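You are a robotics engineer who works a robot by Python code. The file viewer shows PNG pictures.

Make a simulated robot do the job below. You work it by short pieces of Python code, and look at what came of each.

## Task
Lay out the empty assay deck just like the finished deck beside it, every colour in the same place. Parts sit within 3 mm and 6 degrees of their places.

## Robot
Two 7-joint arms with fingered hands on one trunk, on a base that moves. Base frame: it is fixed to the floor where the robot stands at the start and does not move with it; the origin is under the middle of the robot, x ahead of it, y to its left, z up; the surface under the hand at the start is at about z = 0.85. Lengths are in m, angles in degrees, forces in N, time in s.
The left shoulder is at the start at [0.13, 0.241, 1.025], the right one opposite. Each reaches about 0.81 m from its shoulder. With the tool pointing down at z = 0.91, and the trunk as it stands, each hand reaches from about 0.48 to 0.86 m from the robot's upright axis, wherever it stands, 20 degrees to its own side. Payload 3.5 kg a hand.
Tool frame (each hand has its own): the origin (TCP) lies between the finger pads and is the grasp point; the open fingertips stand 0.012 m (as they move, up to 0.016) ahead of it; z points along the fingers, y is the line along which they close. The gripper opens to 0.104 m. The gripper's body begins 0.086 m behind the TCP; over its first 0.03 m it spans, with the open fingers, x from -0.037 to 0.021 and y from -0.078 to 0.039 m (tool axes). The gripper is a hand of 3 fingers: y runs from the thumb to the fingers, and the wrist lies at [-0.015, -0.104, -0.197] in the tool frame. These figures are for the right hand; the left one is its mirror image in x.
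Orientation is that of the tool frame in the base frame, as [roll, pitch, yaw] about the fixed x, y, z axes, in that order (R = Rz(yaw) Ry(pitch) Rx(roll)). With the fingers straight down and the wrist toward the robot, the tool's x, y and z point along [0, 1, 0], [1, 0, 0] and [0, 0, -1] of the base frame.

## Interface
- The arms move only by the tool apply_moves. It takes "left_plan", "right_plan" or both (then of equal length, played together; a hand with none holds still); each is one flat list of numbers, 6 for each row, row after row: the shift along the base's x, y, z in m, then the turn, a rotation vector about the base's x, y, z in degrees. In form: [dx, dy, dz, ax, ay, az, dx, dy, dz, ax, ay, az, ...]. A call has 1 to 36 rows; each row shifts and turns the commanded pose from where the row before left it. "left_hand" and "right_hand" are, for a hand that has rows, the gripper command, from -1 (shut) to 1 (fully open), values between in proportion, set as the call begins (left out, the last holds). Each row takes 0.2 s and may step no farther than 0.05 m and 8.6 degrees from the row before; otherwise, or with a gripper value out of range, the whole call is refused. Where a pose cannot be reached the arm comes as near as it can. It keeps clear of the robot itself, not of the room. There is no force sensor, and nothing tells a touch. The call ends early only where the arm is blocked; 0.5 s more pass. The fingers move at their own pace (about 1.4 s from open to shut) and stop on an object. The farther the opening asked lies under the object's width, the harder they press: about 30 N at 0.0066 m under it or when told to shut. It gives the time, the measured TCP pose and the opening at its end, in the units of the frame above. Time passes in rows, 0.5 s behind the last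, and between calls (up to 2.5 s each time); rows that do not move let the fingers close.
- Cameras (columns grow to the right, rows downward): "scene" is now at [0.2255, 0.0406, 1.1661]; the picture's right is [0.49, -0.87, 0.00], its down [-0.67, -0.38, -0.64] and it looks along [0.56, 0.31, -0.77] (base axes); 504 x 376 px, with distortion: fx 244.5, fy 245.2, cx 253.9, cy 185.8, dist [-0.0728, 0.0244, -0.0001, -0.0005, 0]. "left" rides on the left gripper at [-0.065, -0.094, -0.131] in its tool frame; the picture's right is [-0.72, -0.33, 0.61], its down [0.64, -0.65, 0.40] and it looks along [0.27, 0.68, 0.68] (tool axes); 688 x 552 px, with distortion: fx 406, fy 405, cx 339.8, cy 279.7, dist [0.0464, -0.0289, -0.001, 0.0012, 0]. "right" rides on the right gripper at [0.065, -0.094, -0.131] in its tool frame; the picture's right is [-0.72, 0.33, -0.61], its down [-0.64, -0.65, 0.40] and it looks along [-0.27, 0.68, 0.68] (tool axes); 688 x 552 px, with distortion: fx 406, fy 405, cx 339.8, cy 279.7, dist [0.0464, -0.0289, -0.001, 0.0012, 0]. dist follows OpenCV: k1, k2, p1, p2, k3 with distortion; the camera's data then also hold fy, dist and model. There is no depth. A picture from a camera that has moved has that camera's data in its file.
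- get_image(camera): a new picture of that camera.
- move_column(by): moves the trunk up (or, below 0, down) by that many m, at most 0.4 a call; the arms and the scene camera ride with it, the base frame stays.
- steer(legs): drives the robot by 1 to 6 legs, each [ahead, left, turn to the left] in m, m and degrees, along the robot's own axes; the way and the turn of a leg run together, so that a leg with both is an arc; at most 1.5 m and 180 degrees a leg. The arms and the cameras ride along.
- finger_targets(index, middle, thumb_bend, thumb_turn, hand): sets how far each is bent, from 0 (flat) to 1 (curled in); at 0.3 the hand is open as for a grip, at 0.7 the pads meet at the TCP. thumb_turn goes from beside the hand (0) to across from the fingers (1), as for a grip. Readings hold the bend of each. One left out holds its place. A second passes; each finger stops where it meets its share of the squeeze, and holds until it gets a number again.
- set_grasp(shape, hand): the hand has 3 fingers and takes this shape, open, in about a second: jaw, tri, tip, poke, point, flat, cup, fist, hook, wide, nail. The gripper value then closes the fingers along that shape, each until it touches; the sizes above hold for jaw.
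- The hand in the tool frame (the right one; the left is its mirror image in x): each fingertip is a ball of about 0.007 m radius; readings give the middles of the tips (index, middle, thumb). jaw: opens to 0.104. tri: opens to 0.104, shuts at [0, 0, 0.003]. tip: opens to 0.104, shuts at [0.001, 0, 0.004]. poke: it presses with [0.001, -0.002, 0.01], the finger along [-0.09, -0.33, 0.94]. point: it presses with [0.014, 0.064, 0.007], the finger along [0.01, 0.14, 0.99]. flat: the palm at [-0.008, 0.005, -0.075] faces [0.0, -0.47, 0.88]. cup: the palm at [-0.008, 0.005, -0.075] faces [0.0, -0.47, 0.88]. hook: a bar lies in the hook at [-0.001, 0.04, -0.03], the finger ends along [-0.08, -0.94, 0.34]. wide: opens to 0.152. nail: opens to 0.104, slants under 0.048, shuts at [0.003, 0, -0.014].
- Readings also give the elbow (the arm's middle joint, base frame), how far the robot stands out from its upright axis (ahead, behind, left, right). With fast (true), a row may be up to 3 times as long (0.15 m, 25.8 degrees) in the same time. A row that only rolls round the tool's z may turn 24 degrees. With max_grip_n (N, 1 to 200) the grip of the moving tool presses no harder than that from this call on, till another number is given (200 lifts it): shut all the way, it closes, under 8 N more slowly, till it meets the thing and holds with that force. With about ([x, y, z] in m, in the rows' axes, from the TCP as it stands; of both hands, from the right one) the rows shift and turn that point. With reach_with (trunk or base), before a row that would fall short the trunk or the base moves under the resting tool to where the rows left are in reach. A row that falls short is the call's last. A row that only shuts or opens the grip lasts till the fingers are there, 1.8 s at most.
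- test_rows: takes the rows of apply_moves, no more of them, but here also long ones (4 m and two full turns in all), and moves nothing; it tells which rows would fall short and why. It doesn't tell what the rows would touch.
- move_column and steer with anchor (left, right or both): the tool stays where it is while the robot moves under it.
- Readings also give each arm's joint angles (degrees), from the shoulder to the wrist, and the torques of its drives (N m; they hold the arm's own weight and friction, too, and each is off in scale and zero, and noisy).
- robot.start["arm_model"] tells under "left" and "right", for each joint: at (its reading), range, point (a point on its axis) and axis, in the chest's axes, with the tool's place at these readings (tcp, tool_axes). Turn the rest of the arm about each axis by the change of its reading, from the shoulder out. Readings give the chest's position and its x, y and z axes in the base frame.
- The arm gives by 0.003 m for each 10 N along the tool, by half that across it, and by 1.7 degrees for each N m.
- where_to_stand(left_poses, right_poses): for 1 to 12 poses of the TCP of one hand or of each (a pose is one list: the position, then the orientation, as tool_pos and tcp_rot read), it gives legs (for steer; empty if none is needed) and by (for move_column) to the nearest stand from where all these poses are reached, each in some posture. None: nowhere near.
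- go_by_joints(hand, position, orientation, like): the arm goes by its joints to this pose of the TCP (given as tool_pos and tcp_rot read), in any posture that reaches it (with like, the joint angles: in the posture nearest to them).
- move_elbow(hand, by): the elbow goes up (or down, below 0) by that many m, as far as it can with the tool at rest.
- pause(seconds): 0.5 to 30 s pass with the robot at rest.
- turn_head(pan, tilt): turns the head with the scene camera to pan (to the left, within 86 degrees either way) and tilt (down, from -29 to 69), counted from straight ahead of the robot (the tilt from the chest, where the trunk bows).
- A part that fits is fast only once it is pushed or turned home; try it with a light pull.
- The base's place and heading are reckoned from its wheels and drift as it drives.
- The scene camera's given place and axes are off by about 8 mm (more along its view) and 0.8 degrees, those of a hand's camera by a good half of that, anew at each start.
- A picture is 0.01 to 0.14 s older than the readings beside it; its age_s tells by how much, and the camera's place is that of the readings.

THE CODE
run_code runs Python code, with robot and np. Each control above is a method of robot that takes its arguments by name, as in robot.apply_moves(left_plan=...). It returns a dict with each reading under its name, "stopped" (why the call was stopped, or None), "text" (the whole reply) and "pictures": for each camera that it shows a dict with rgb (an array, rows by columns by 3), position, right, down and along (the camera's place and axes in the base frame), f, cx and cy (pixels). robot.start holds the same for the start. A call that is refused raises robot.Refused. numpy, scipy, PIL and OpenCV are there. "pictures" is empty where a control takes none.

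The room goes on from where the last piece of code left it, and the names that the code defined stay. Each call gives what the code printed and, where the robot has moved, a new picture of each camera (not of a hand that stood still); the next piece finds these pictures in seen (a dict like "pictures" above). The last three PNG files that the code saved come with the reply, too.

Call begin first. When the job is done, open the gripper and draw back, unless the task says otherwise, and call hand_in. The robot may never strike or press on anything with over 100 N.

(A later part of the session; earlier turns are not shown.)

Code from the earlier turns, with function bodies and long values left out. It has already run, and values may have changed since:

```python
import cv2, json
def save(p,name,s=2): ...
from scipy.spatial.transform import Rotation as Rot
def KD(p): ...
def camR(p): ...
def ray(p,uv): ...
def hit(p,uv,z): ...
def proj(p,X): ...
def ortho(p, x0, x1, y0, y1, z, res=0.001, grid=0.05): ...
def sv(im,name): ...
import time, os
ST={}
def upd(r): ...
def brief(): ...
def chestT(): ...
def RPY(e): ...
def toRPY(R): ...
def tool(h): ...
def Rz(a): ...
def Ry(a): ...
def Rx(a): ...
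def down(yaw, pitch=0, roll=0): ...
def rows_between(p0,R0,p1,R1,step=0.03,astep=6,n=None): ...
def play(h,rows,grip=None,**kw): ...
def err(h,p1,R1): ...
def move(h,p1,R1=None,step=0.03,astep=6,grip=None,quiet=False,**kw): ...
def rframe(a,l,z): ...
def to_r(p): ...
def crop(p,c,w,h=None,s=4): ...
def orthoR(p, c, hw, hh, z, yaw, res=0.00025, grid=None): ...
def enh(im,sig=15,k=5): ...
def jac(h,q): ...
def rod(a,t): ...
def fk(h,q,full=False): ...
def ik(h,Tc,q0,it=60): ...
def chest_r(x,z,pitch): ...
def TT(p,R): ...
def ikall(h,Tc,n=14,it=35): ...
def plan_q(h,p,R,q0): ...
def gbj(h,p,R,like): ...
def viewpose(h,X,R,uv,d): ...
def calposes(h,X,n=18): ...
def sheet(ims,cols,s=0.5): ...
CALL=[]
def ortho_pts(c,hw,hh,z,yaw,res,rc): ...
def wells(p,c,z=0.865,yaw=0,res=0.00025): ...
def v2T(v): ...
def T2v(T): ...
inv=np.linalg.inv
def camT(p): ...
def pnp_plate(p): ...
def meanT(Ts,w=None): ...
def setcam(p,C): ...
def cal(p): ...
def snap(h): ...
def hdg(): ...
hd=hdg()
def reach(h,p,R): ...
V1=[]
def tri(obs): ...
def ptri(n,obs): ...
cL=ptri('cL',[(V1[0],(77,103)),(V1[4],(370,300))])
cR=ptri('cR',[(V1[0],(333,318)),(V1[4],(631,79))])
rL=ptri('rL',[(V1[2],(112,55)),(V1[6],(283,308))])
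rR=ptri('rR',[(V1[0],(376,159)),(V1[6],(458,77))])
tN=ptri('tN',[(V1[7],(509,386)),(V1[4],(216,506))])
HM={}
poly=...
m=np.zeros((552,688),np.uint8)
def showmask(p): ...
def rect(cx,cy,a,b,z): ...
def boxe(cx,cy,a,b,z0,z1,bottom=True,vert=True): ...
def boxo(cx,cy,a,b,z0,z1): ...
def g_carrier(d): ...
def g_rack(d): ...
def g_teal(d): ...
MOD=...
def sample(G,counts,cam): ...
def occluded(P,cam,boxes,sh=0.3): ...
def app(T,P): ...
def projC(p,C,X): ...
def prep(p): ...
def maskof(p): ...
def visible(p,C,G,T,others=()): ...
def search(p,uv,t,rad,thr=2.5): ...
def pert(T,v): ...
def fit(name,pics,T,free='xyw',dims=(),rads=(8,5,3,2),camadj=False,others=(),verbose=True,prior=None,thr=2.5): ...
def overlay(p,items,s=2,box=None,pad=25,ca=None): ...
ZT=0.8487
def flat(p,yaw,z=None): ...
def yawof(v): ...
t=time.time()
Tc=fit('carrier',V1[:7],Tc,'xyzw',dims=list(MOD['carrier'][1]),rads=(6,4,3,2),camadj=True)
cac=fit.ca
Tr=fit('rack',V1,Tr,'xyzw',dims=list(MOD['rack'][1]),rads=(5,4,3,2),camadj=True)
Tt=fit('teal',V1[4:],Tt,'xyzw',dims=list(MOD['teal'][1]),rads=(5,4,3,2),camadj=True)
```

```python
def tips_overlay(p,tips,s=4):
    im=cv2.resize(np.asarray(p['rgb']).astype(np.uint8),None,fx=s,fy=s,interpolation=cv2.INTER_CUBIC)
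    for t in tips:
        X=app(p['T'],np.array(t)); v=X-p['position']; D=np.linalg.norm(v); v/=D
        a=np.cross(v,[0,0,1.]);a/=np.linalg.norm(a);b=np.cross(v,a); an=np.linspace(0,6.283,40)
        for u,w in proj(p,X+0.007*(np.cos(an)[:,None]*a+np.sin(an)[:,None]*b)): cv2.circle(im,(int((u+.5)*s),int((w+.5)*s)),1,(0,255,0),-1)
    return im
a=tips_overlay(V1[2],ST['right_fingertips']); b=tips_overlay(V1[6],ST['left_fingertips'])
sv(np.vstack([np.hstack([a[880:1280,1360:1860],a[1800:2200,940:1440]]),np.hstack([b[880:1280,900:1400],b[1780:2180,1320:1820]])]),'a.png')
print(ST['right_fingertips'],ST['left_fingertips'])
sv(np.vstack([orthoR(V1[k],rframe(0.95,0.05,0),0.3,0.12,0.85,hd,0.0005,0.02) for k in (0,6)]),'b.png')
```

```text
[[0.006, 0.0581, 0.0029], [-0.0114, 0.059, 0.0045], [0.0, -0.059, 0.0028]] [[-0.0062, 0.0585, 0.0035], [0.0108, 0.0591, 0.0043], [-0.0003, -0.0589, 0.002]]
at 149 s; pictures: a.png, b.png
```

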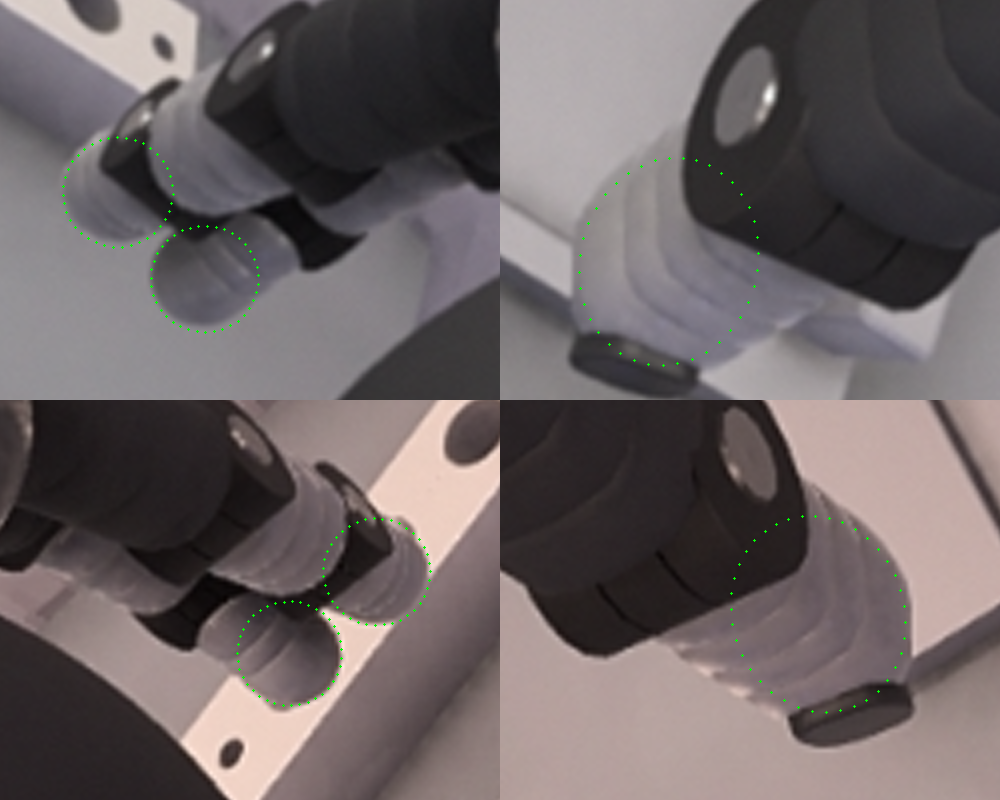

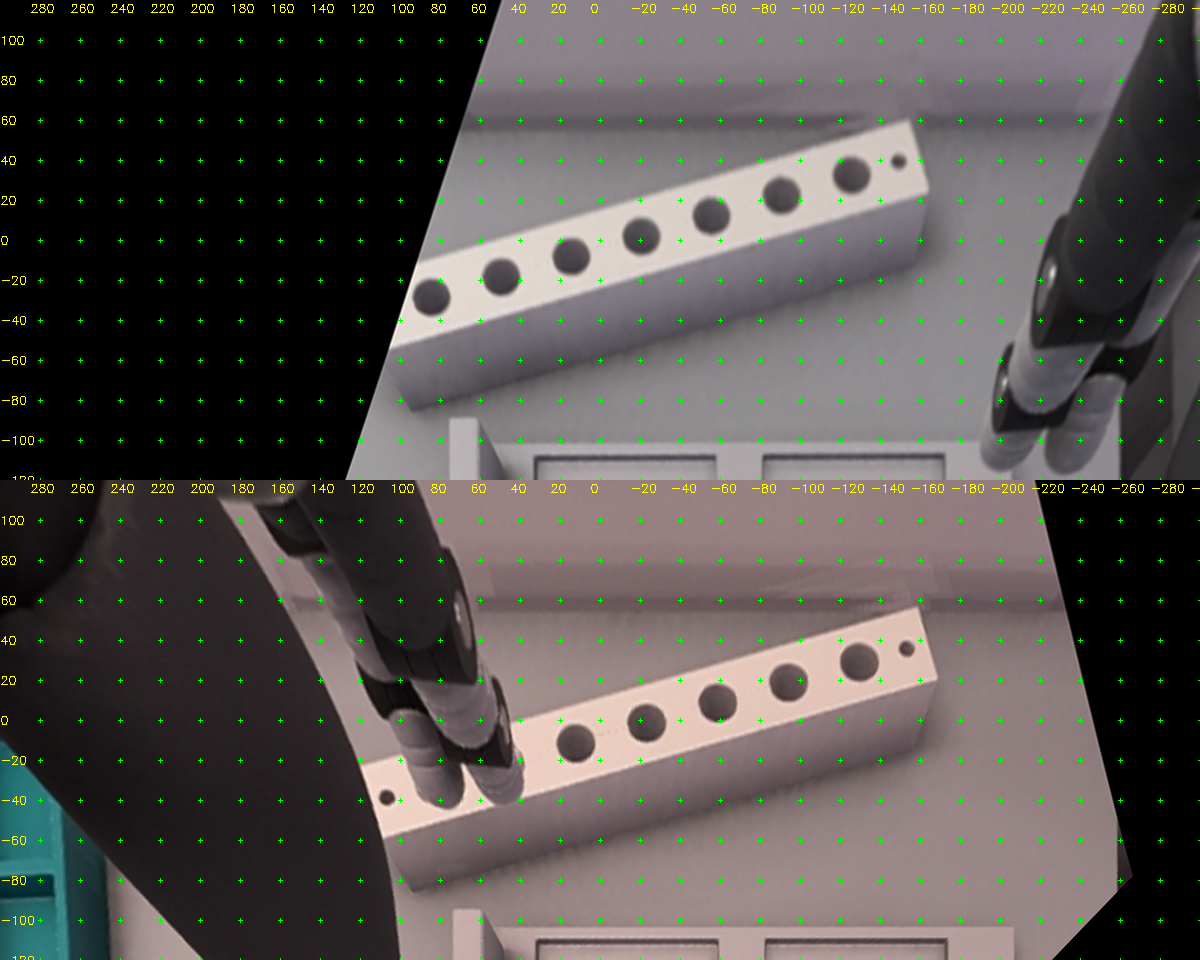

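```python
x,y,_=ST['robot x, y, heading']; TB=TT([x,y,0],Rz(hd)); TB0=TB.copy()
V2=[]
for a,l,z,yw,pt in((0.62,0.55,1.0,20,-5),(0.60,0.62,0.98,0,0),(0.50,0.58,1.02,10,-20),(0.42,0.55,1.03,0,-25),(0.42,0.62,0.98,10,-20),(0.45,0.42,1.0,30,-25),(0.42,0.45,0.98,-20,-25),(0.55,0.42,1.0,-10,-10)):
    p=rframe(a,l,z);R=down(hd+yw,pt); e,m,q=reach('left',p,R); print(e,m,q)
    if e>1: continue
    move('left',p,R); V2.append(snap('left'))
sv(sheet([p['rgb'] for p in V2[:4]],2,1),'a.png');sv(sheet([p['rgb'] for p in V2[4:]],2,1),'b.png')
```

```text
0.0 34 [108.  61. -68.  58.  70. -81.  15.]
left err [ 0.2  0.8 -0.4] [ 0.4   0.12 -0.1 ] q [104.5, 59.4, -62.4, 57.7, 66.1, -82.6, 13.7] w 0.1037
0.0 37 [104.  62. -60.  39.  82. -75. -26.]
left err [0.9 0.3 0.5] [-0.16 -0.23  0.2 ] q [102.5, 61.2, -55.5, 38.8, 79.2, -76.2, -26.3] w 0.1037
0.0 17 [121.  71. -80.  61.  82. -98.  -1.]
left err [-0.8 -0.9  1.3] [-0.07  0.19 -0.2 ] q [107.3, 68.7, -58.2, 60.7, 73.1, -104.0, -2.4] w 0.1037
0.0 7 [ 124.   82.  -80.   81.   88. -108.   -1.]
left err [1.5 1.5 0.6] [0.29 0.05 0.1 ] q [103.2, 80.6, -55.1, 81.4, 83.9, -111.8, -1.1] w 0.1037
0.0 19 [ 99.  87. -61.  74.  84. -96.  -4.]
left err [-0.8  0.7 -2. ] [-0.32 -0.01  0.1 ] q [95.3, 87.2, -57.4, 73.9, 84.1, -96.2, -4.4] w 0.1037
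0.0 11 [ 123.   77.  -86.  104.   89. -104.   55.]
left err [ 0.5 -3.5  1.3] [ 0.08  0.06 -0.3 ] q [97.3, 74.7, -55.5, 103.7, 84.3, -111.5, 55.1] w 0.1037
0.0 15 [ 102.   83.  -66.  103.   95. -100.    1.]
left err [-2.   4.  -0.7] [-0.15 -0.28  0.4 ] q [92.0, 83.2, -53.1, 103.3, 94.4, -102.3, 0.9] w 0.1037
0.0 26 [104.  69. -65.  89.  85. -89.  10.]
left err [ 1.9 -3.7 -1.1] [ 0.2  0.3 -0.2] q [94.7, 66.0, -52.6, 89.4, 80.4, -92.6, 9.4] w 0.1037
at 161 s; pictures: scene, left, a.png, b.png
```

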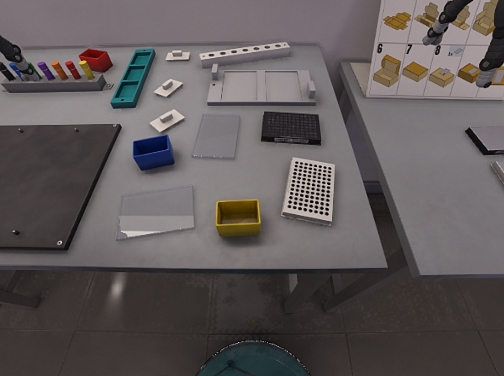

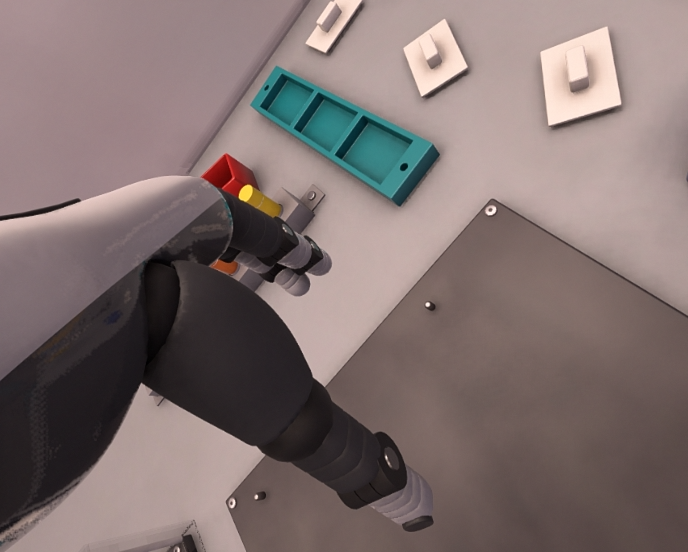

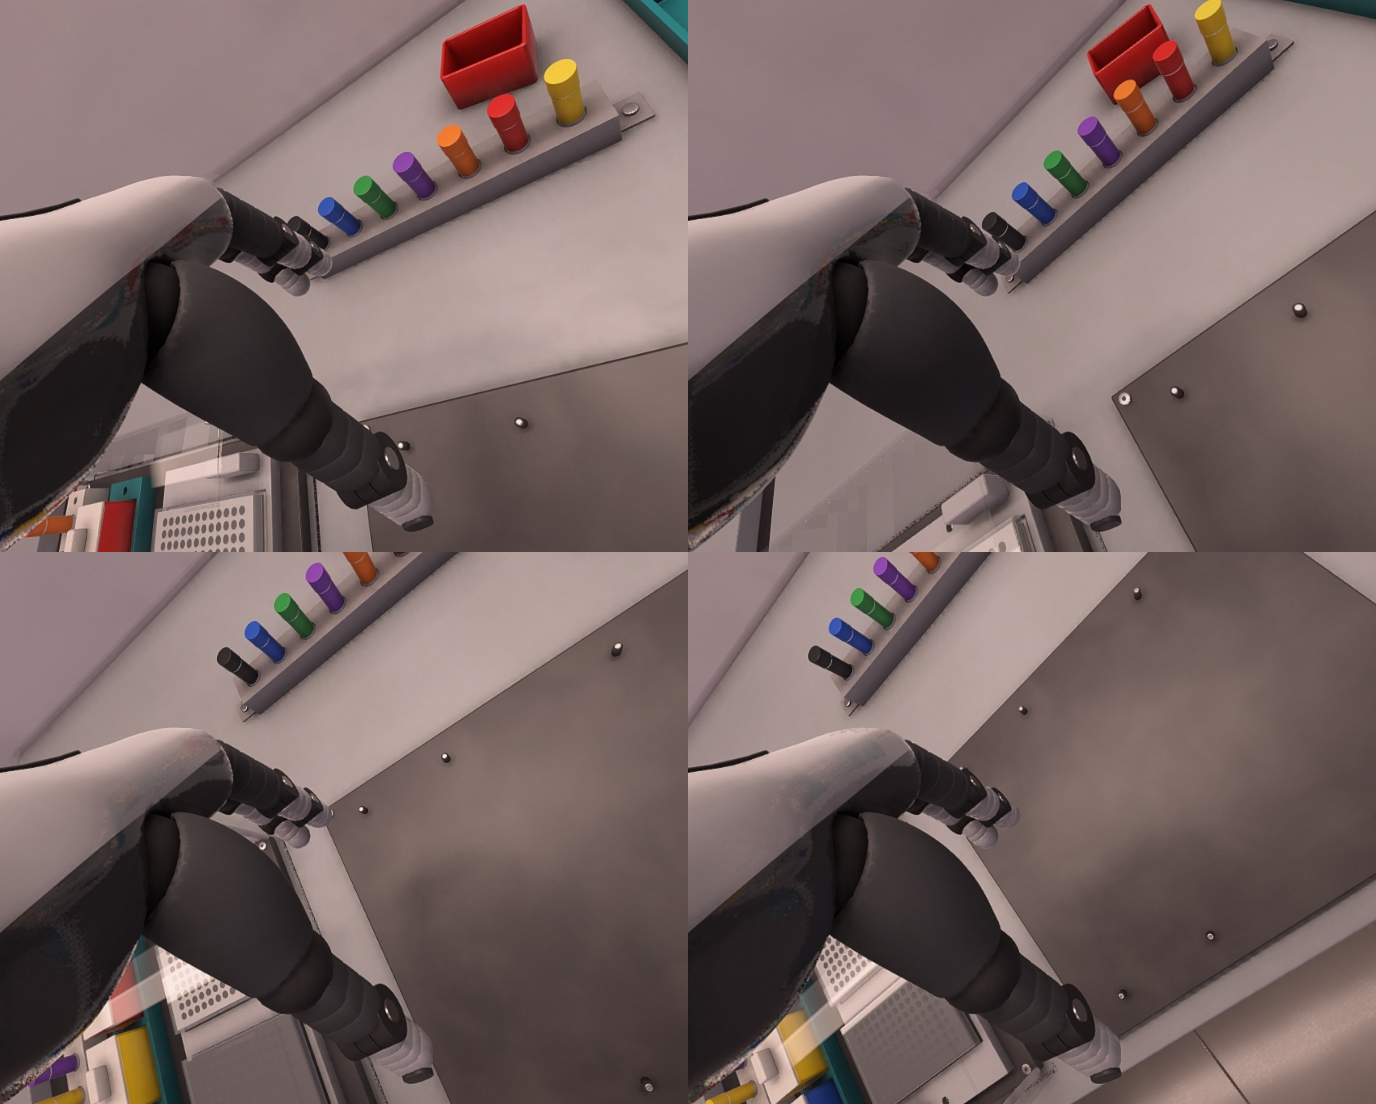

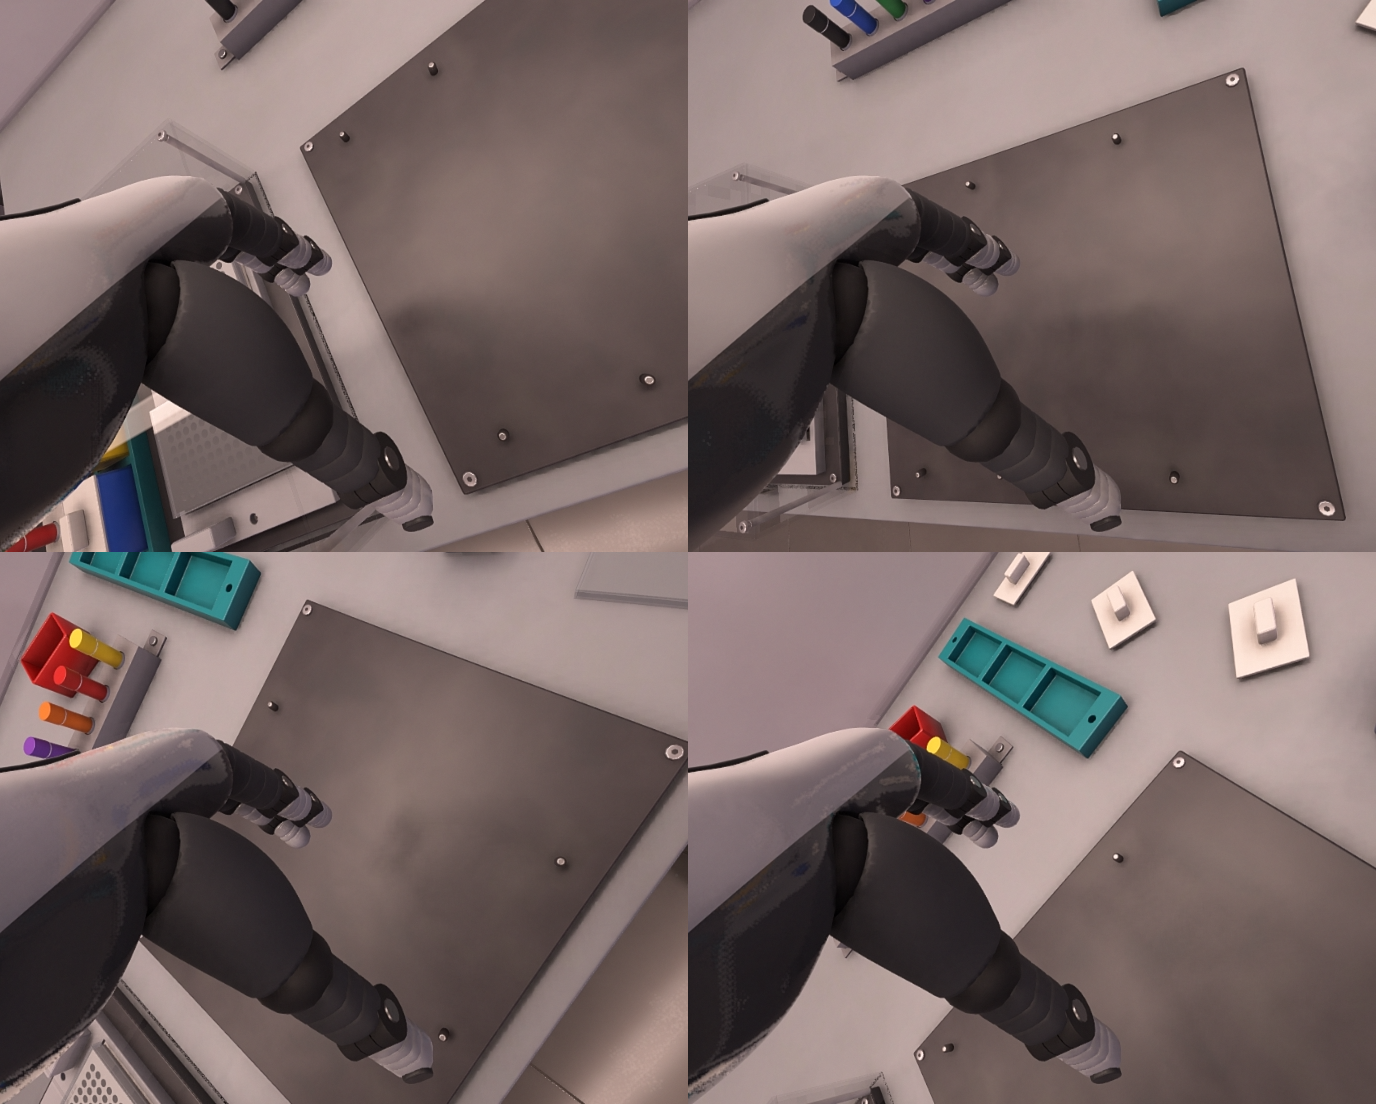

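```python
ptri('screw FR',[(V2[5],(544,79)),(V2[6],(307,57)),(V2[7],(490,210))])
ptri('screw NR',[(V2[5],(639,508)),(V2[6],(674,199))])
ptri('screw NL',[(V2[5],(208,491)),(V2[4],(469,479))])
ptri('screw FL',[(V2[1],(437,398)),(V2[4],(308,146)),(V2[7],(232,503))])
ptri('corner FL',[(V2[1],(424,397)),(V2[4],(300,148))])
ptri('pin F1',[(V2[1],(488,390)),(V2[4],(343,133)),(V2[2],(362,256))])
ptri('pin F2',[(V2[1],(611,308)),(V2[4],(432,65)),(V2[0],(519,422))])
ptri('pin F3',[(V2[5],(428,136)),(V2[7],(428,304)),(V2[6],(271,153))])
ptri('pin N1',[(V2[4],(502,436)),(V2[5],(230,474))])
ptri('pin N2',[(V2[4],(649,380)),(V2[6],(443,485))])
ptri('pin N3',[(V2[5],(486,479)),(V2[6],(560,309))])
ptri('post FR top',[(V2[4],(162,135)),(V2[5],(48,176))])
ptri('yellow top',[(V2[0],(561,70)),(V2[1],(522,10)),(V2[6],(78,85))])
ptri('black top',[(V2[2],(226,103)),(V2[1],(304,220)),(V2[5],(126,14))])
sv(np.hstack([crop(V2[4],(432,68),40,40,12),crop(V2[1],(611,311),40,40,12),crop(V2[4],(649,380),40,40,12)]),'a.png')
sv(crop(V2[0],(540,90),240,180,6),'b.png')
```

```text
screw FR [0.6132 0.3074 0.8636] 0.4
screw NR [0.3403 0.3065 0.864 ] 0.4
screw NL [0.3394 0.6282 0.8625] 1.2
screw FL [0.6128 0.628  0.8633] 0.9
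corner FL [0.6209 0.637  0.8584] 0.1
pin F1 [0.5966 0.5964 0.8704] 0.6
pin F2 [0.5976 0.5177 0.8687] 1.3
pin F3 [0.5986 0.388  0.8661] 0.5
pin N1 [0.3556 0.5973 0.8682] 0.6
pin N2 [0.3555 0.5173 0.8692] 0.8
pin N3 [0.3559 0.3875 0.8689] 0.5
post FR top [0.6274 0.6975 0.9505] 0.4
yellow top [0.7832 0.4211 0.9163] 1.6
black top [0.7846 0.6375 0.9133] 1.3
at 161 s; pictures: a.png, b.png
```

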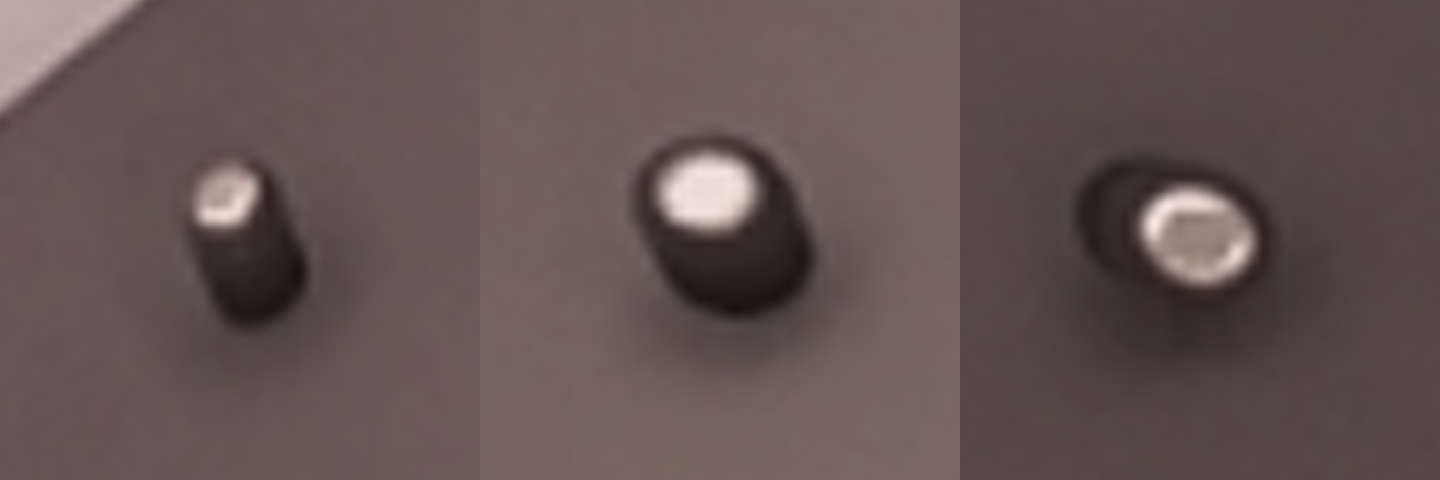

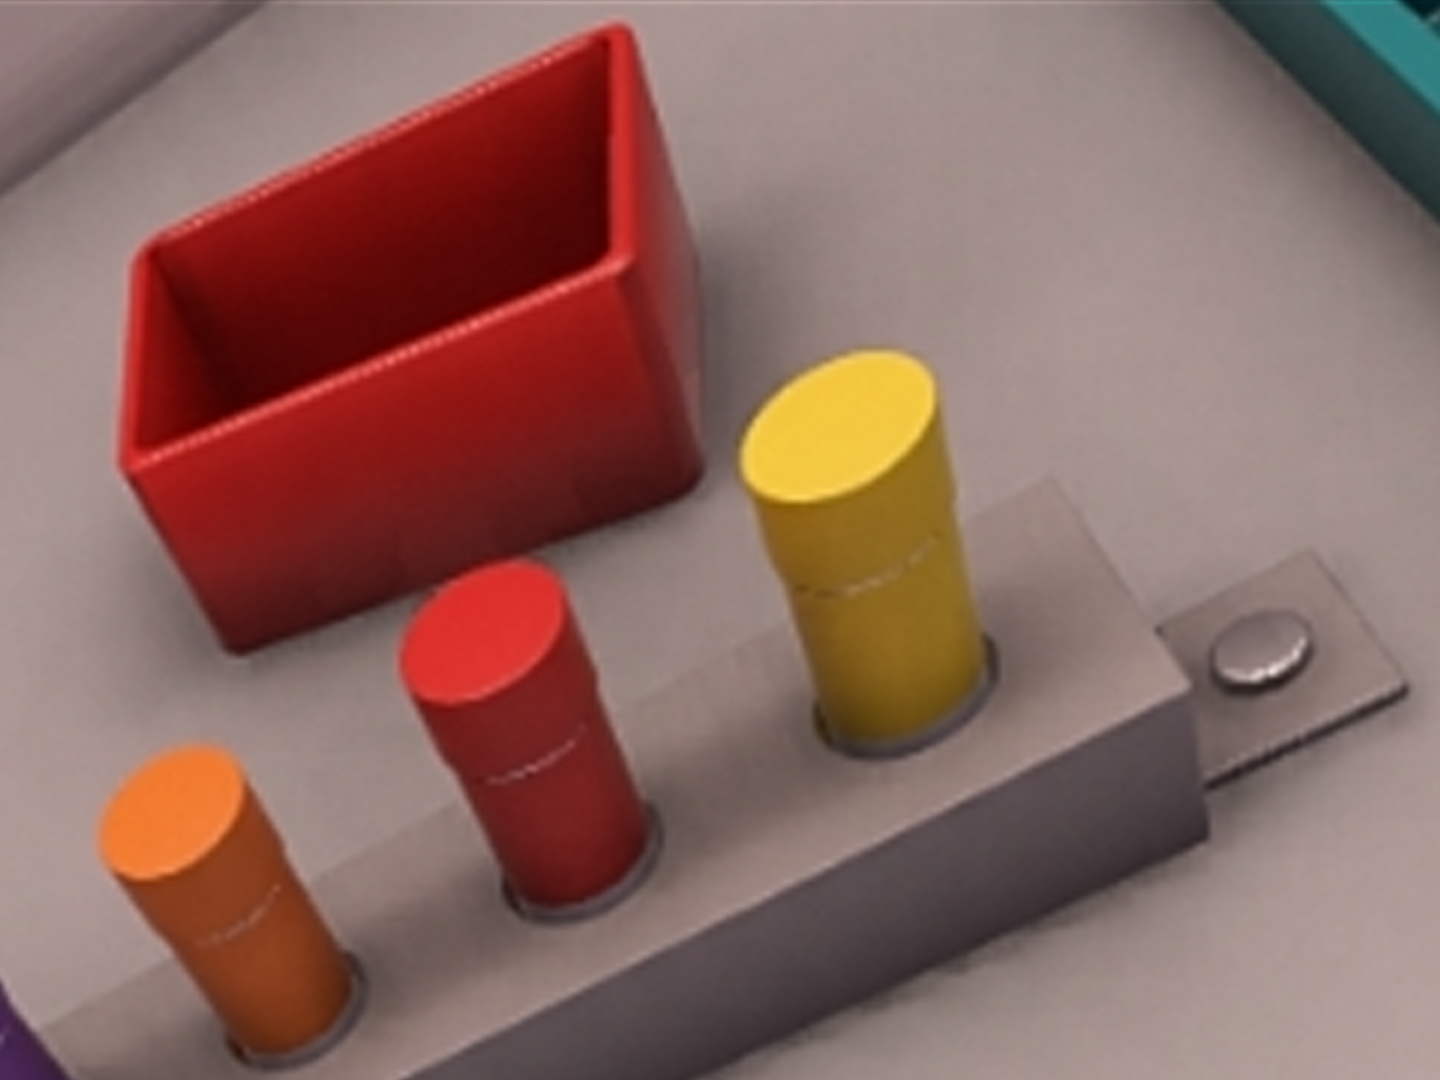

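```python
def g_deck(d):  # origin: middle of the top face, x = away from robot
    c=[];cy=[]
    for k in(1,-1):
        for v in(d['v1'],d['v2'],d['v3']): c.append(((k*d['P']/2+d['u0'],v,d['ph']),d['pr'])); cy.append(((k*d['P']/2+d['u0'],v),d['pR'],0.5,7))
        for j in(1,-1): c.append(((k*d['sx'],j*d['sy'],d['sh']),d['sr']))
    return dict(segs=rect(0,0,d['L'],d['W'],0),circ=c,cyl=cy,boxes=[boxo(0,0,d['L'],d['W'],-10,0)])
MOD['deck']=(g_deck,dict(L=290,W=339,P=241.6,u0=0,v1=129.5,v2=50,v3=-80,ph=9.5,pr=1.9,pR=3,sx=136.6,sy=160.6,sh=2,sr=4))
Td=flat(rframe(0.4766,0.4675,0),hd,0.860)
Td=fit('deck',V2,Td,'xyzw',rads=(5,3))
Td=fit('deck',V2,Td,'xyzw',dims=list(MOD['deck'][1]),rads=(3,3,2,2),camadj=True); MOD['deck'][1].update(fit.d); cad=fit.ca; print(cad.round(2))
sv(overlay(V2[4],[('deck',Td)],3,box=(280,30,688,520),ca=cad[4]),'a.png')
def g_stand(d):
    s=boxe(0,0,d['L'],d['W'],0,d['H']); return dict(segs=s,boxes=[boxo(0,0,d['L'],d['W'],0,d['H'])]+[boxo(k*d['p'],0,15,15,0,66) for k in range(-3,4)])
MOD['stand']=(g_stand,dict(L=252,W=34,H=28,p=36))
def g_tube(d): # origin: middle of the top
    return dict(circ=[((0,0,0),d['R'])],cyl=[((0,0),d['R'],-d['ch']+1,-0.5),((0,0),d['r'],-d['vis'],-d['ch']-3)])
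MOD['tube']=(g_tube,dict(R=8,r=7.3,ch=15,vis=35))
Ts=flat(rframe(0.784,0.529,0),hd+90)
Ts=fit('stand',V2,Ts,'xyzw',dims=['L','W','H'],rads=(6,5,4,3,2)); MOD['stand'][1].update(fit.d)
TUB={}
for k,c in enumerate(['yellow','red','orange','purple','green','blue','black']):
    T=flat(rframe(0.784,0.4211+0.036*k,0),0,0.915)
    TUB[c]=fit('tube',V2[:4],T,'xyz',dims=['R','r'],rads=(5,3,2))
sv(overlay(V2[0],[('stand',Ts)]+[('tube',T) for T in TUB.values()],3,box=(280,0,688,300)),'b.png')
```

```text
deck n 2523 med|r| 0.43 in<0.7 0.71 pos(r) [0.4768 0.4677 0.8599] rpy(r) [0.  0.  0.1] sd [0.04 0.03 0.07 0.01]
deck n 2519 med|r| 0.09 in<0.7 0.96 pos(r) [0.477  0.4678 0.8603] rpy(r) [0.   0.   0.11] sd [0.22 0.22 0.72 0.03]
    {'L': 288.78, 'W': 338.9, 'P': 241.73, 'u0': -0.06, 'v1': 129.88, 'v2': 50.06, 'v3': -79.78, 'ph': 9.12, 'pr': 1.69, 'pR': 2.95, 'sx': 136.84, 'sy': 160.79, 'sh': 2.58, 'sr': 3.87} [0.65 0.74 0.52 0.09 0.3  0.15 0.2  0.34 0.05 0.08 0.37 0.38 0.42 0.08]
[[-0.31 -0.14 -0.09 -0.02  0.04  0.02]
 [-0.03 -0.05  0.07 -0.01 -0.    0.02]
 [ 0.17 -0.05  0.04 -0.01 -0.03 -0.01]
 [-0.06  0.01 -0.35  0.01  0.03 -0.03]
 [-0.06  0.2  -0.1   0.02  0.    0.04]
 [ 0.37 -0.02  0.09  0.05 -0.05  0.01]
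 [-0.27  0.08  0.02 -0.02 -0.01 -0.02]
 [ 0.17 -0.03  0.34  0.03 -0.03 -0.03]]
stand n 1396 med|r| 0.26 in<0.7 0.75 pos(r) [0.782  0.5302 0.849 ] rpy(r) [ 0.    0.   90.19] sd [0.27 0.16 0.28 0.05]
    {'L': 259.5, 'W': 36.06, 'H': 27.35} [0.33 0.21 0.14]
tube n 110 med|r| 0.11 in<0.7 0.98 pos(r) [0.781  0.4228 0.9196] rpy(r) [  0.    0.  -10.5] sd [0.64 0.11 0.65]
    {'R': 8.59, 'r': 7.99} [0.12 0.13]
tube n 120 med|r| 0.12 in<0.7 0.98 pos(r) [0.7814 0.4586 0.9191] rpy(r) [  0.    0.  -10.5] sd [0.57 0.1  0.53]
    {'R': 8.66, 'r': 8.0} [0.13 0.15]
tube n 150 med|r| 0.12 in<0.7 0.99 pos(r) [0.7814 0.4945 0.919 ] rpy(r) [  0.    0.  -10.5] sd [0.55 0.14 0.53]
    {'R': 8.67, 'r': 8.03} [0.14 0.14]
tube n 240 med|r| 0.17 in<0.7 0.94 pos(r) [0.7817 0.5304 0.9186] rpy(r) [  0.    0.  -10.5] sd [0.55 0.19 0.5 ]
    {'R': 8.64, 'r': 7.99} [0.12 0.14]
tube n 240 med|r| 0.18 in<0.7 0.93 pos(r) [0.7817 0.5664 0.9184] rpy(r) [  0.    0.  -10.5] sd [0.55 0.26 0.51]
    {'R': 8.64, 'r': 8.0} [0.13 0.15]
tube n 240 med|r| 0.17 in<0.7 0.93 pos(r) [0.7818 0.6024 0.9182] rpy(r) [  0.    0.  -10.5] sd [0.55 0.33 0.53]
    {'R': 8.63, 'r': 7.96} [0.13 0.16]
tube n 171 med|r| 0.19 in<0.7 0.96 pos(r) [0.7815 0.6383 0.918 ] rpy(r) [  0.    0.  -10.5] sd [0.86 0.59 0.78]
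    {'R': 8.67, 'r': 8.03} [0.17 0.21]
at 161 s; pictures: a.png, b.png
```

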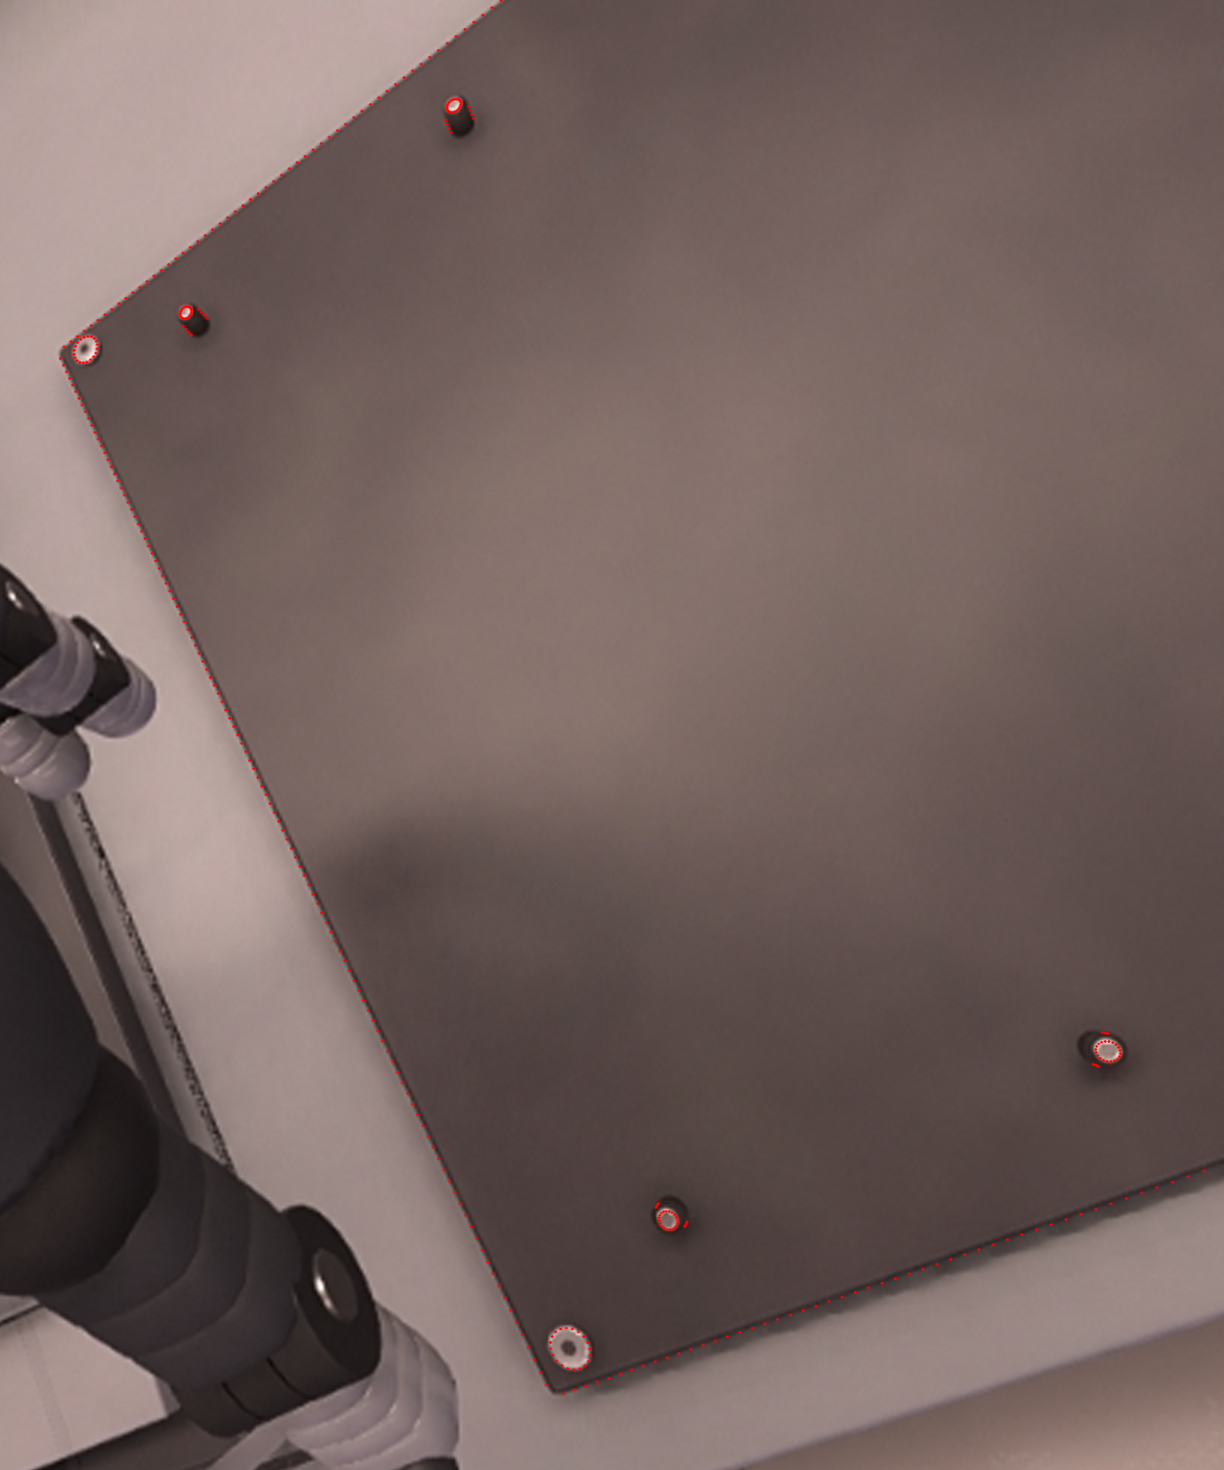

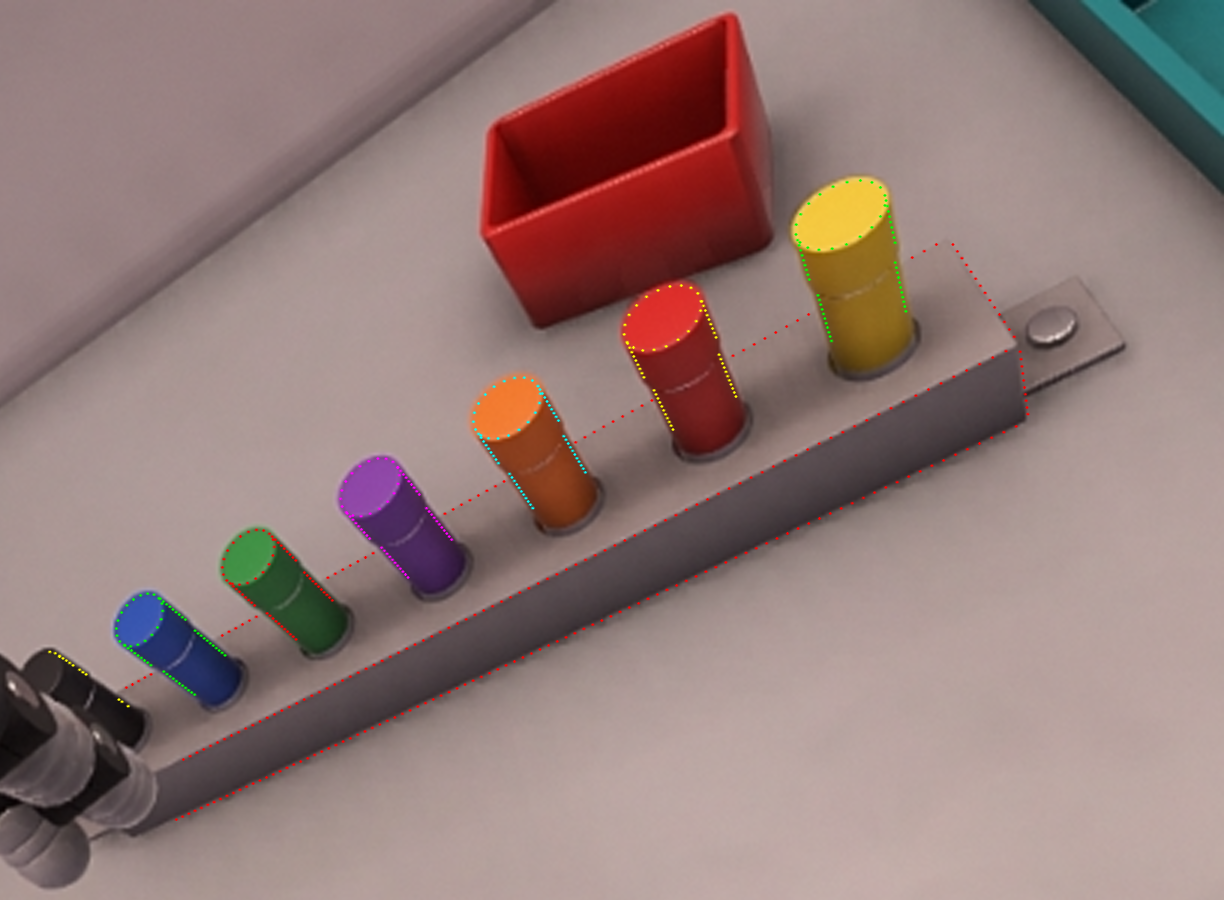

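```python
MOD['tube'][1].update(R=8.65,r=8.0)
MAP={'deck':inv(TB)@Td,'rack':inv(TB)@Tr,'teal':inv(TB)@Tt,'carrier':inv(TB)@Tc,'stand':inv(TB)@Ts}
for c in TUB: MAP['tube_'+c]=inv(TB)@TUB[c]
CH={1.03:chest_r(0.111,1.03,18),1.09:chest_r(0.0855,1.0885,14),1.23:chest_r(0.039,1.23,6.3)}
Q0=[95,30,-65,80,65,-80,30]
def margin(h,stand,C,p,yaw,q0=Q0):
    B=TT([stand[0],stand[1],0],Rz(stand[2])); q,e,m=ik(h,inv(B@C)@TT(p,down(yaw)),q0,it=30)
    return (m if e<0.001 and q[5]<0 else -1),q
for z in(1.03,1.09):
  print('chest',z)
  for th in(0,15,30,45):
    print(th,[int(min(margin('right',(0.02,v,th),CH[z],[0.9155,0.0235,zz],16)[0] for zz in(0.865,0.96))) for v in np.arange(-0.3,0.31,0.05)])
print('teal, right hand yaw 93 / left hand yaw -87')
for th in(0,15,30,45,60,75):
    print(th,[int(min(margin('right',(0.02,v,th),CH[1.03],[0.822,0.3227,zz],93,[90,30,-55,70,90,-80,-30])[0] for zz in(0.86,0.96))) for v in np.arange(-0.2,0.61,0.05)])
```

```text
chest 1.03
0 [-1, -1, -1, -1, -1, -1, -1, -1, -1, -1, -1, -1, -1]
15 [-1, -1, -1, -1, -1, -1, -1, -1, -1, -1, -1, -1, -1]
30 [-1, -1, -1, -1, -1, -1, -1, -1, 13, 13, -1, -1, -1]
45 [-1, -1, -1, -1, 27, 36, 35, 35, 34, 34, 31, -1, -1]
chest 1.09
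0 [-1, -1, -1, -1, -1, -1, -1, -1, -1, -1, -1, -1, -1]
15 [-1, -1, -1, -1, -1, -1, -1, -1, -1, -1, -1, -1, -1]
30 [-1, -1, -1, -1, -1, -1, -1, -1, -1, -1, -1, -1, -1]
45 [-1, -1, -1, -1, -1, 29, 37, 41, 41, 37, 29, -1, -1]
teal, right hand yaw 93 / left hand yaw -87
0 [-1, -1, -1, -1, -1, -1, -1, -1, -1, -1, -1, -1, -1, -1, -1, -1, -1]
15 [-1, -1, -1, -1, -1, -1, -1, -1, -1, -1, -1, -1, -1, -1, -1, -1, -1]
30 [-1, -1, -1, -1, -1, -1, -1, -1, -1, -1, -1, -1, -1, -1, -1, -1, -1]
45 [-1, -1, -1, -1, -1, -1, -1, -1, -1, 15, 12, 9, -1, -1, -1, -1, -1]
60 [-1, -1, -1, -1, -1, -1, 18, 15, 12, 8, 4, -1, -1, -1, -1, -1, -1]
75 [-1, -1, -1, -1, -1, 14, 9, 21, 17, 13, -1, -1, -1, -1, -1, -1, -1]
at 161 s; pictures: none, as the robot has not moved
```

```python
def occluded(P,cam,boxes,sh=0.3):
    occ=np.zeros(len(P),bool)
    for b in boxes:
        lo,hi=b[:2]; Q,c=(P,cam) if len(b)==2 else (app(b[2],P),app(b[2],cam))
        d=c-Q; d[np.abs(d)<1e-9]=1e-9
        t0=(np.array(lo)+sh-Q)/d; t1=(np.array(hi)-sh-Q)/d
        tn=np.minimum(t0,t1).max(1); tf=np.maximum(t0,t1).min(1)
        occ|=(tn<tf)&(tf>0)&(tn<1)
    return occ
def kind(n): return n.split('_')[0]
def compose(items):
    G=dict(segs=[],circ=[],cyl=[],boxes=[])
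    for n,T in items:
        gf,d=MOD[kind(n)]; g=gf(d); M=T.copy(); M[:3,3]*=1000
        G['segs']+=[(app(M,A),app(M,B)) for A,B in g.get('segs',[])]
        G['circ']+=[(app(M,C),r) for C,r in g.get('circ',[])]
        G['cyl']+=[(tuple(app(M,[x,y,0])[:2]),r,z0+M[2,3],z1+M[2,3]) for (x,y),r,z0,z1 in g.get('cyl',[])]
        G['boxes']+=[(b[0],b[1],inv(M) if len(b)==2 else b[2]@inv(M)) for b in g.get('boxes',[])]
    return G
def setworld(names=None,origin=np.eye(4)):
    G=compose([(n,inv(origin)@T) for n,T in MAP.items() if names is None or n in names]); MOD['world']=(lambda d,G=G:G,{})
def grads(p,sig):
    k=('g',sig)
    if k not in p:
        f=cv2.GaussianBlur(np.asarray(p['rgb']).astype(np.float32),(0,0),sig)
        gx=cv2.Sobel(f,cv2.CV_32F,1,0)/8*sig; gy=cv2.Sobel(f,cv2.CV_32F,0,1)/8*sig
        m=maskof(p)
        a,b,c=(gx*gx).mean(2),(gx*gy).mean(2),(gy*gy).mean(2)
        if m is not None: a[m>0]=0;b[m>0]=0;c[m>0]=0
        p[k]=np.dstack([a,b,c])
    return p[k]
def coarse(name,pics,T,dxy=24,sxy=3,dw=3,sw=1,sig=2.5,npt=250,dz=(0,)):
    gf,d=MOD[name]; G=gf(d); g=np.arange(-dxy,dxy+.01,sxy); DX,DY,DZ=[a.ravel() for a in np.meshgrid(g,g,dz)]; ws=np.arange(-dw,dw+.01,sw); S=np.zeros((len(ws),len(DX)))
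    for p in pics:
        C=camT(p); ok,uv,t,cnt,cam=visible(p,C,G,T); ii=np.where(ok)[0]
        if len(ii)<5: continue
        wt=len(ii)
        if len(ii)>npt: ii=ii[np.linspace(0,len(ii)-1,npt).astype(int)]
        P=sample(G,cnt,cam)[0][ii]/1000; n=np.c_[-t[ii,1],t[ii,0]]; Gr=grads(p,sig); H,W=Gr.shape[:2]
        for k,w in enumerate(ws):
            X=app(pert(T,np.array([0,0,0,0,0,w])),P)[None]+np.c_[DX,DY,DZ][:,None]/1000
            u=projC(p,C,X.reshape(-1,3)).reshape(len(DX),-1,2); ins=(u[...,0]>0)&(u[...,0]<W-1)&(u[...,1]>0)&(u[...,1]<H-1)
            v=Gr[np.clip(u[...,1]+.5,0,H-1).astype(int),np.clip(u[...,0]+.5,0,W-1).astype(int)]
            al=v[...,0]*n[:,0]**2+2*v[...,1]*n[:,0]*n[:,1]+v[...,2]*n[:,1]**2; tot=v[...,0]+v[...,2]
            S[k]+=(np.minimum(np.maximum(2*al-tot,0),400)**0.25*ins).mean(1)*wt
    k,j=np.unravel_index(S.argmax(),S.shape); coarse.v=(DX[j],DY[j],DZ[j],ws[k])
    return pert(T,np.array([DX[j],DY[j],DZ[j],0,0,ws[k]]))
def to_t(p): return app(inv(TB),p)
def tf(u,v,z): return app(TB,np.array([u,v,z]))
def tyaw(): return yawof(TB[:3,0])
def show(T,n=''):
    M=inv(TB)@T; print(n,'table',M[:3,3].round(4),toRPY(M[:3,:3]).round(2))
def reloc(pics,names=None,dxy=30,dw=3,center=(0.6,0.4),free='xyw'):
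    global TB
    O=TT([center[0],center[1],0.86],np.eye(3)); setworld(names,O); T=TB@O
    if dxy: T=coarse('world',pics,T,dxy,3,dw,0.75,3); T=coarse('world',pics,T,3,1,0.6,0.3,1.5)
    T=fit('world',pics,T,free,rads=(4,2),verbose=False)
    N=T@inv(O); print('reloc shift',((T-TB@O)[:3,3]*1000).round(1),round(yawof(N[:3,0])-tyaw(),2),'q',np.round(fit.q,2)); TB=N; setworld(names)
def stand():
    x,y,h=ST['robot x, y, heading']; p=to_t([x,y,0]); return np.array([p[0],p[1],h-tyaw()])
def goto(u,v,th,order='mt'):
    s=stand(); d=np.array([u-s[0],v-s[1],0]); legs=[]
    mv=lambda a:[float(x) for x in list((d@Rz(a))[:2])+[0]]
    tn=[0,0,float(th-s[2])]
    if np.linalg.norm(d)>0.004 and order=='mt': legs.append(mv(s[2]))
    if abs(tn[2])>0.5: legs.append(tn)
    if np.linalg.norm(d)>0.004 and order=='tm': legs.append(mv(th))
    if legs: upd(robot.steer(legs=legs))
    print('stand',stand().round(3),'out',ST['stands out'])
move('left',rframe(0.45,0.35,1.12),down(hd-10))
move('right',rframe(0.55,-0.3,1.10),down(hd+10))
goto(-0.04,0.10,45)
upd(robot.turn_head(pan=-45,tilt=55))
```

```text
left err [-1.4  3.   1.1] [-0.1  0.1  0.1] q [106.4, 71.3, -41.0, 112.3, 91.4, -105.5, 29.5] w 0.1037
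right err [-0.4 -1.1  0.1] [-0.16  0.15 -0.1 ] q [105.1, 53.8, -47.8, 100.5, 76.8, -101.6, 29.9] w 0.1037
stand [-0.047  0.097 45.   ] out [0.628, 0.24, 0.593, 0.548]
at 169 s; pictures: scene, right, left
```

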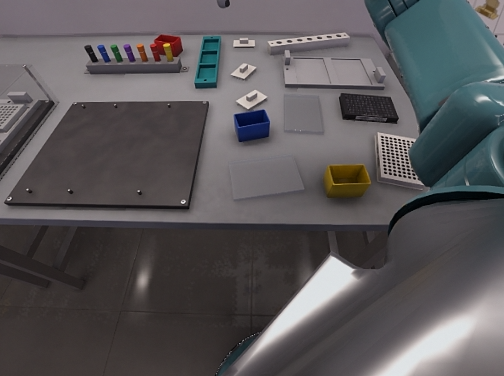

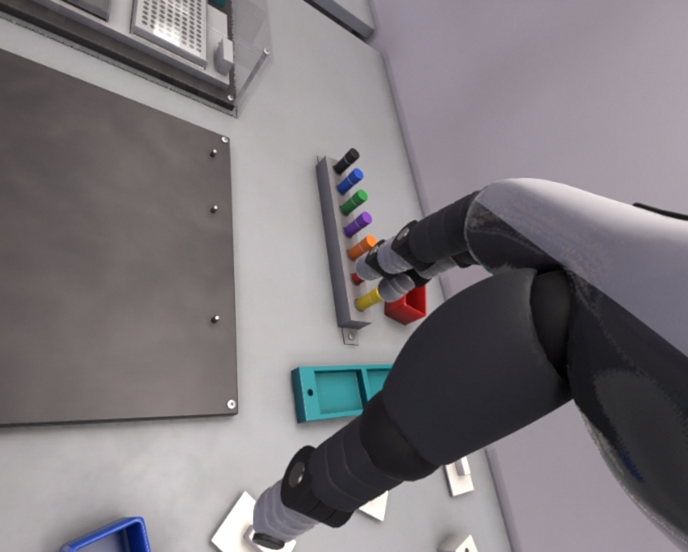

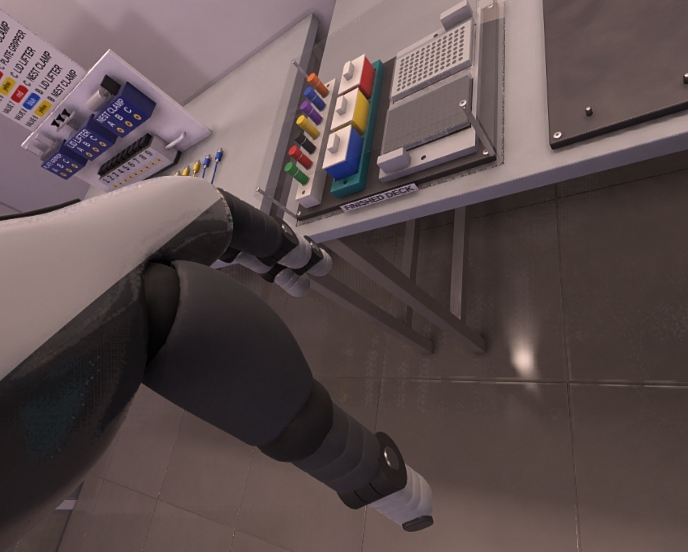

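```python
t=time.time()
pr=snap('right'); pl=snap('left'); reloc([pr,pl]); print(stand(),time.time()-t)
goto(0.01,0.10,45)
pr=snap('right'); pl=snap('left'); reloc([pr,pl],dxy=15,dw=1.5); print(stand())
sv(overlay(pr,[('world',TB)],2),'a.png')
def test(h,poses):
    p0,R0=tool(h); rows=[]
    for p,R in poses: rows+=rows_between(p0,R0,p,R,n=1); p0,R0=np.array(p),R
    r=robot.test_rows(**{h+'_plan':[float(x) for row in rows for x in row]}); print(r['text'])
test('right',[(tf(0.78,0.0,1.0),down(tyaw()+16)),(tf(0.9155,0.0235,0.97),down(tyaw()+16)),(tf(0.9155,0.0235,0.865),down(tyaw()+16))])
```

```text
reloc shift [ 2.9 -4.9  0. ] -0.55 q [1302.      0.27    0.86]
[-0.04567454  0.09585634 45.65468519] 2.3897385597229004
stand [ 0.016  0.098 44.955] out [0.629, 0.24, 0.593, 0.548]
reloc shift [2.4 0.8 0. ] -0.11 q [1524.      0.18    0.88]
[ 0.014016    0.09701203 45.06366903]
every row is in reach
right fingertips at the last pose, as now bent (base frame): [[0.925, 0.165, 0.863], [0.934, 0.15, 0.862], [0.823, 0.108, 0.864]]
at 170 s; pictures: scene, right, left, a.png
```

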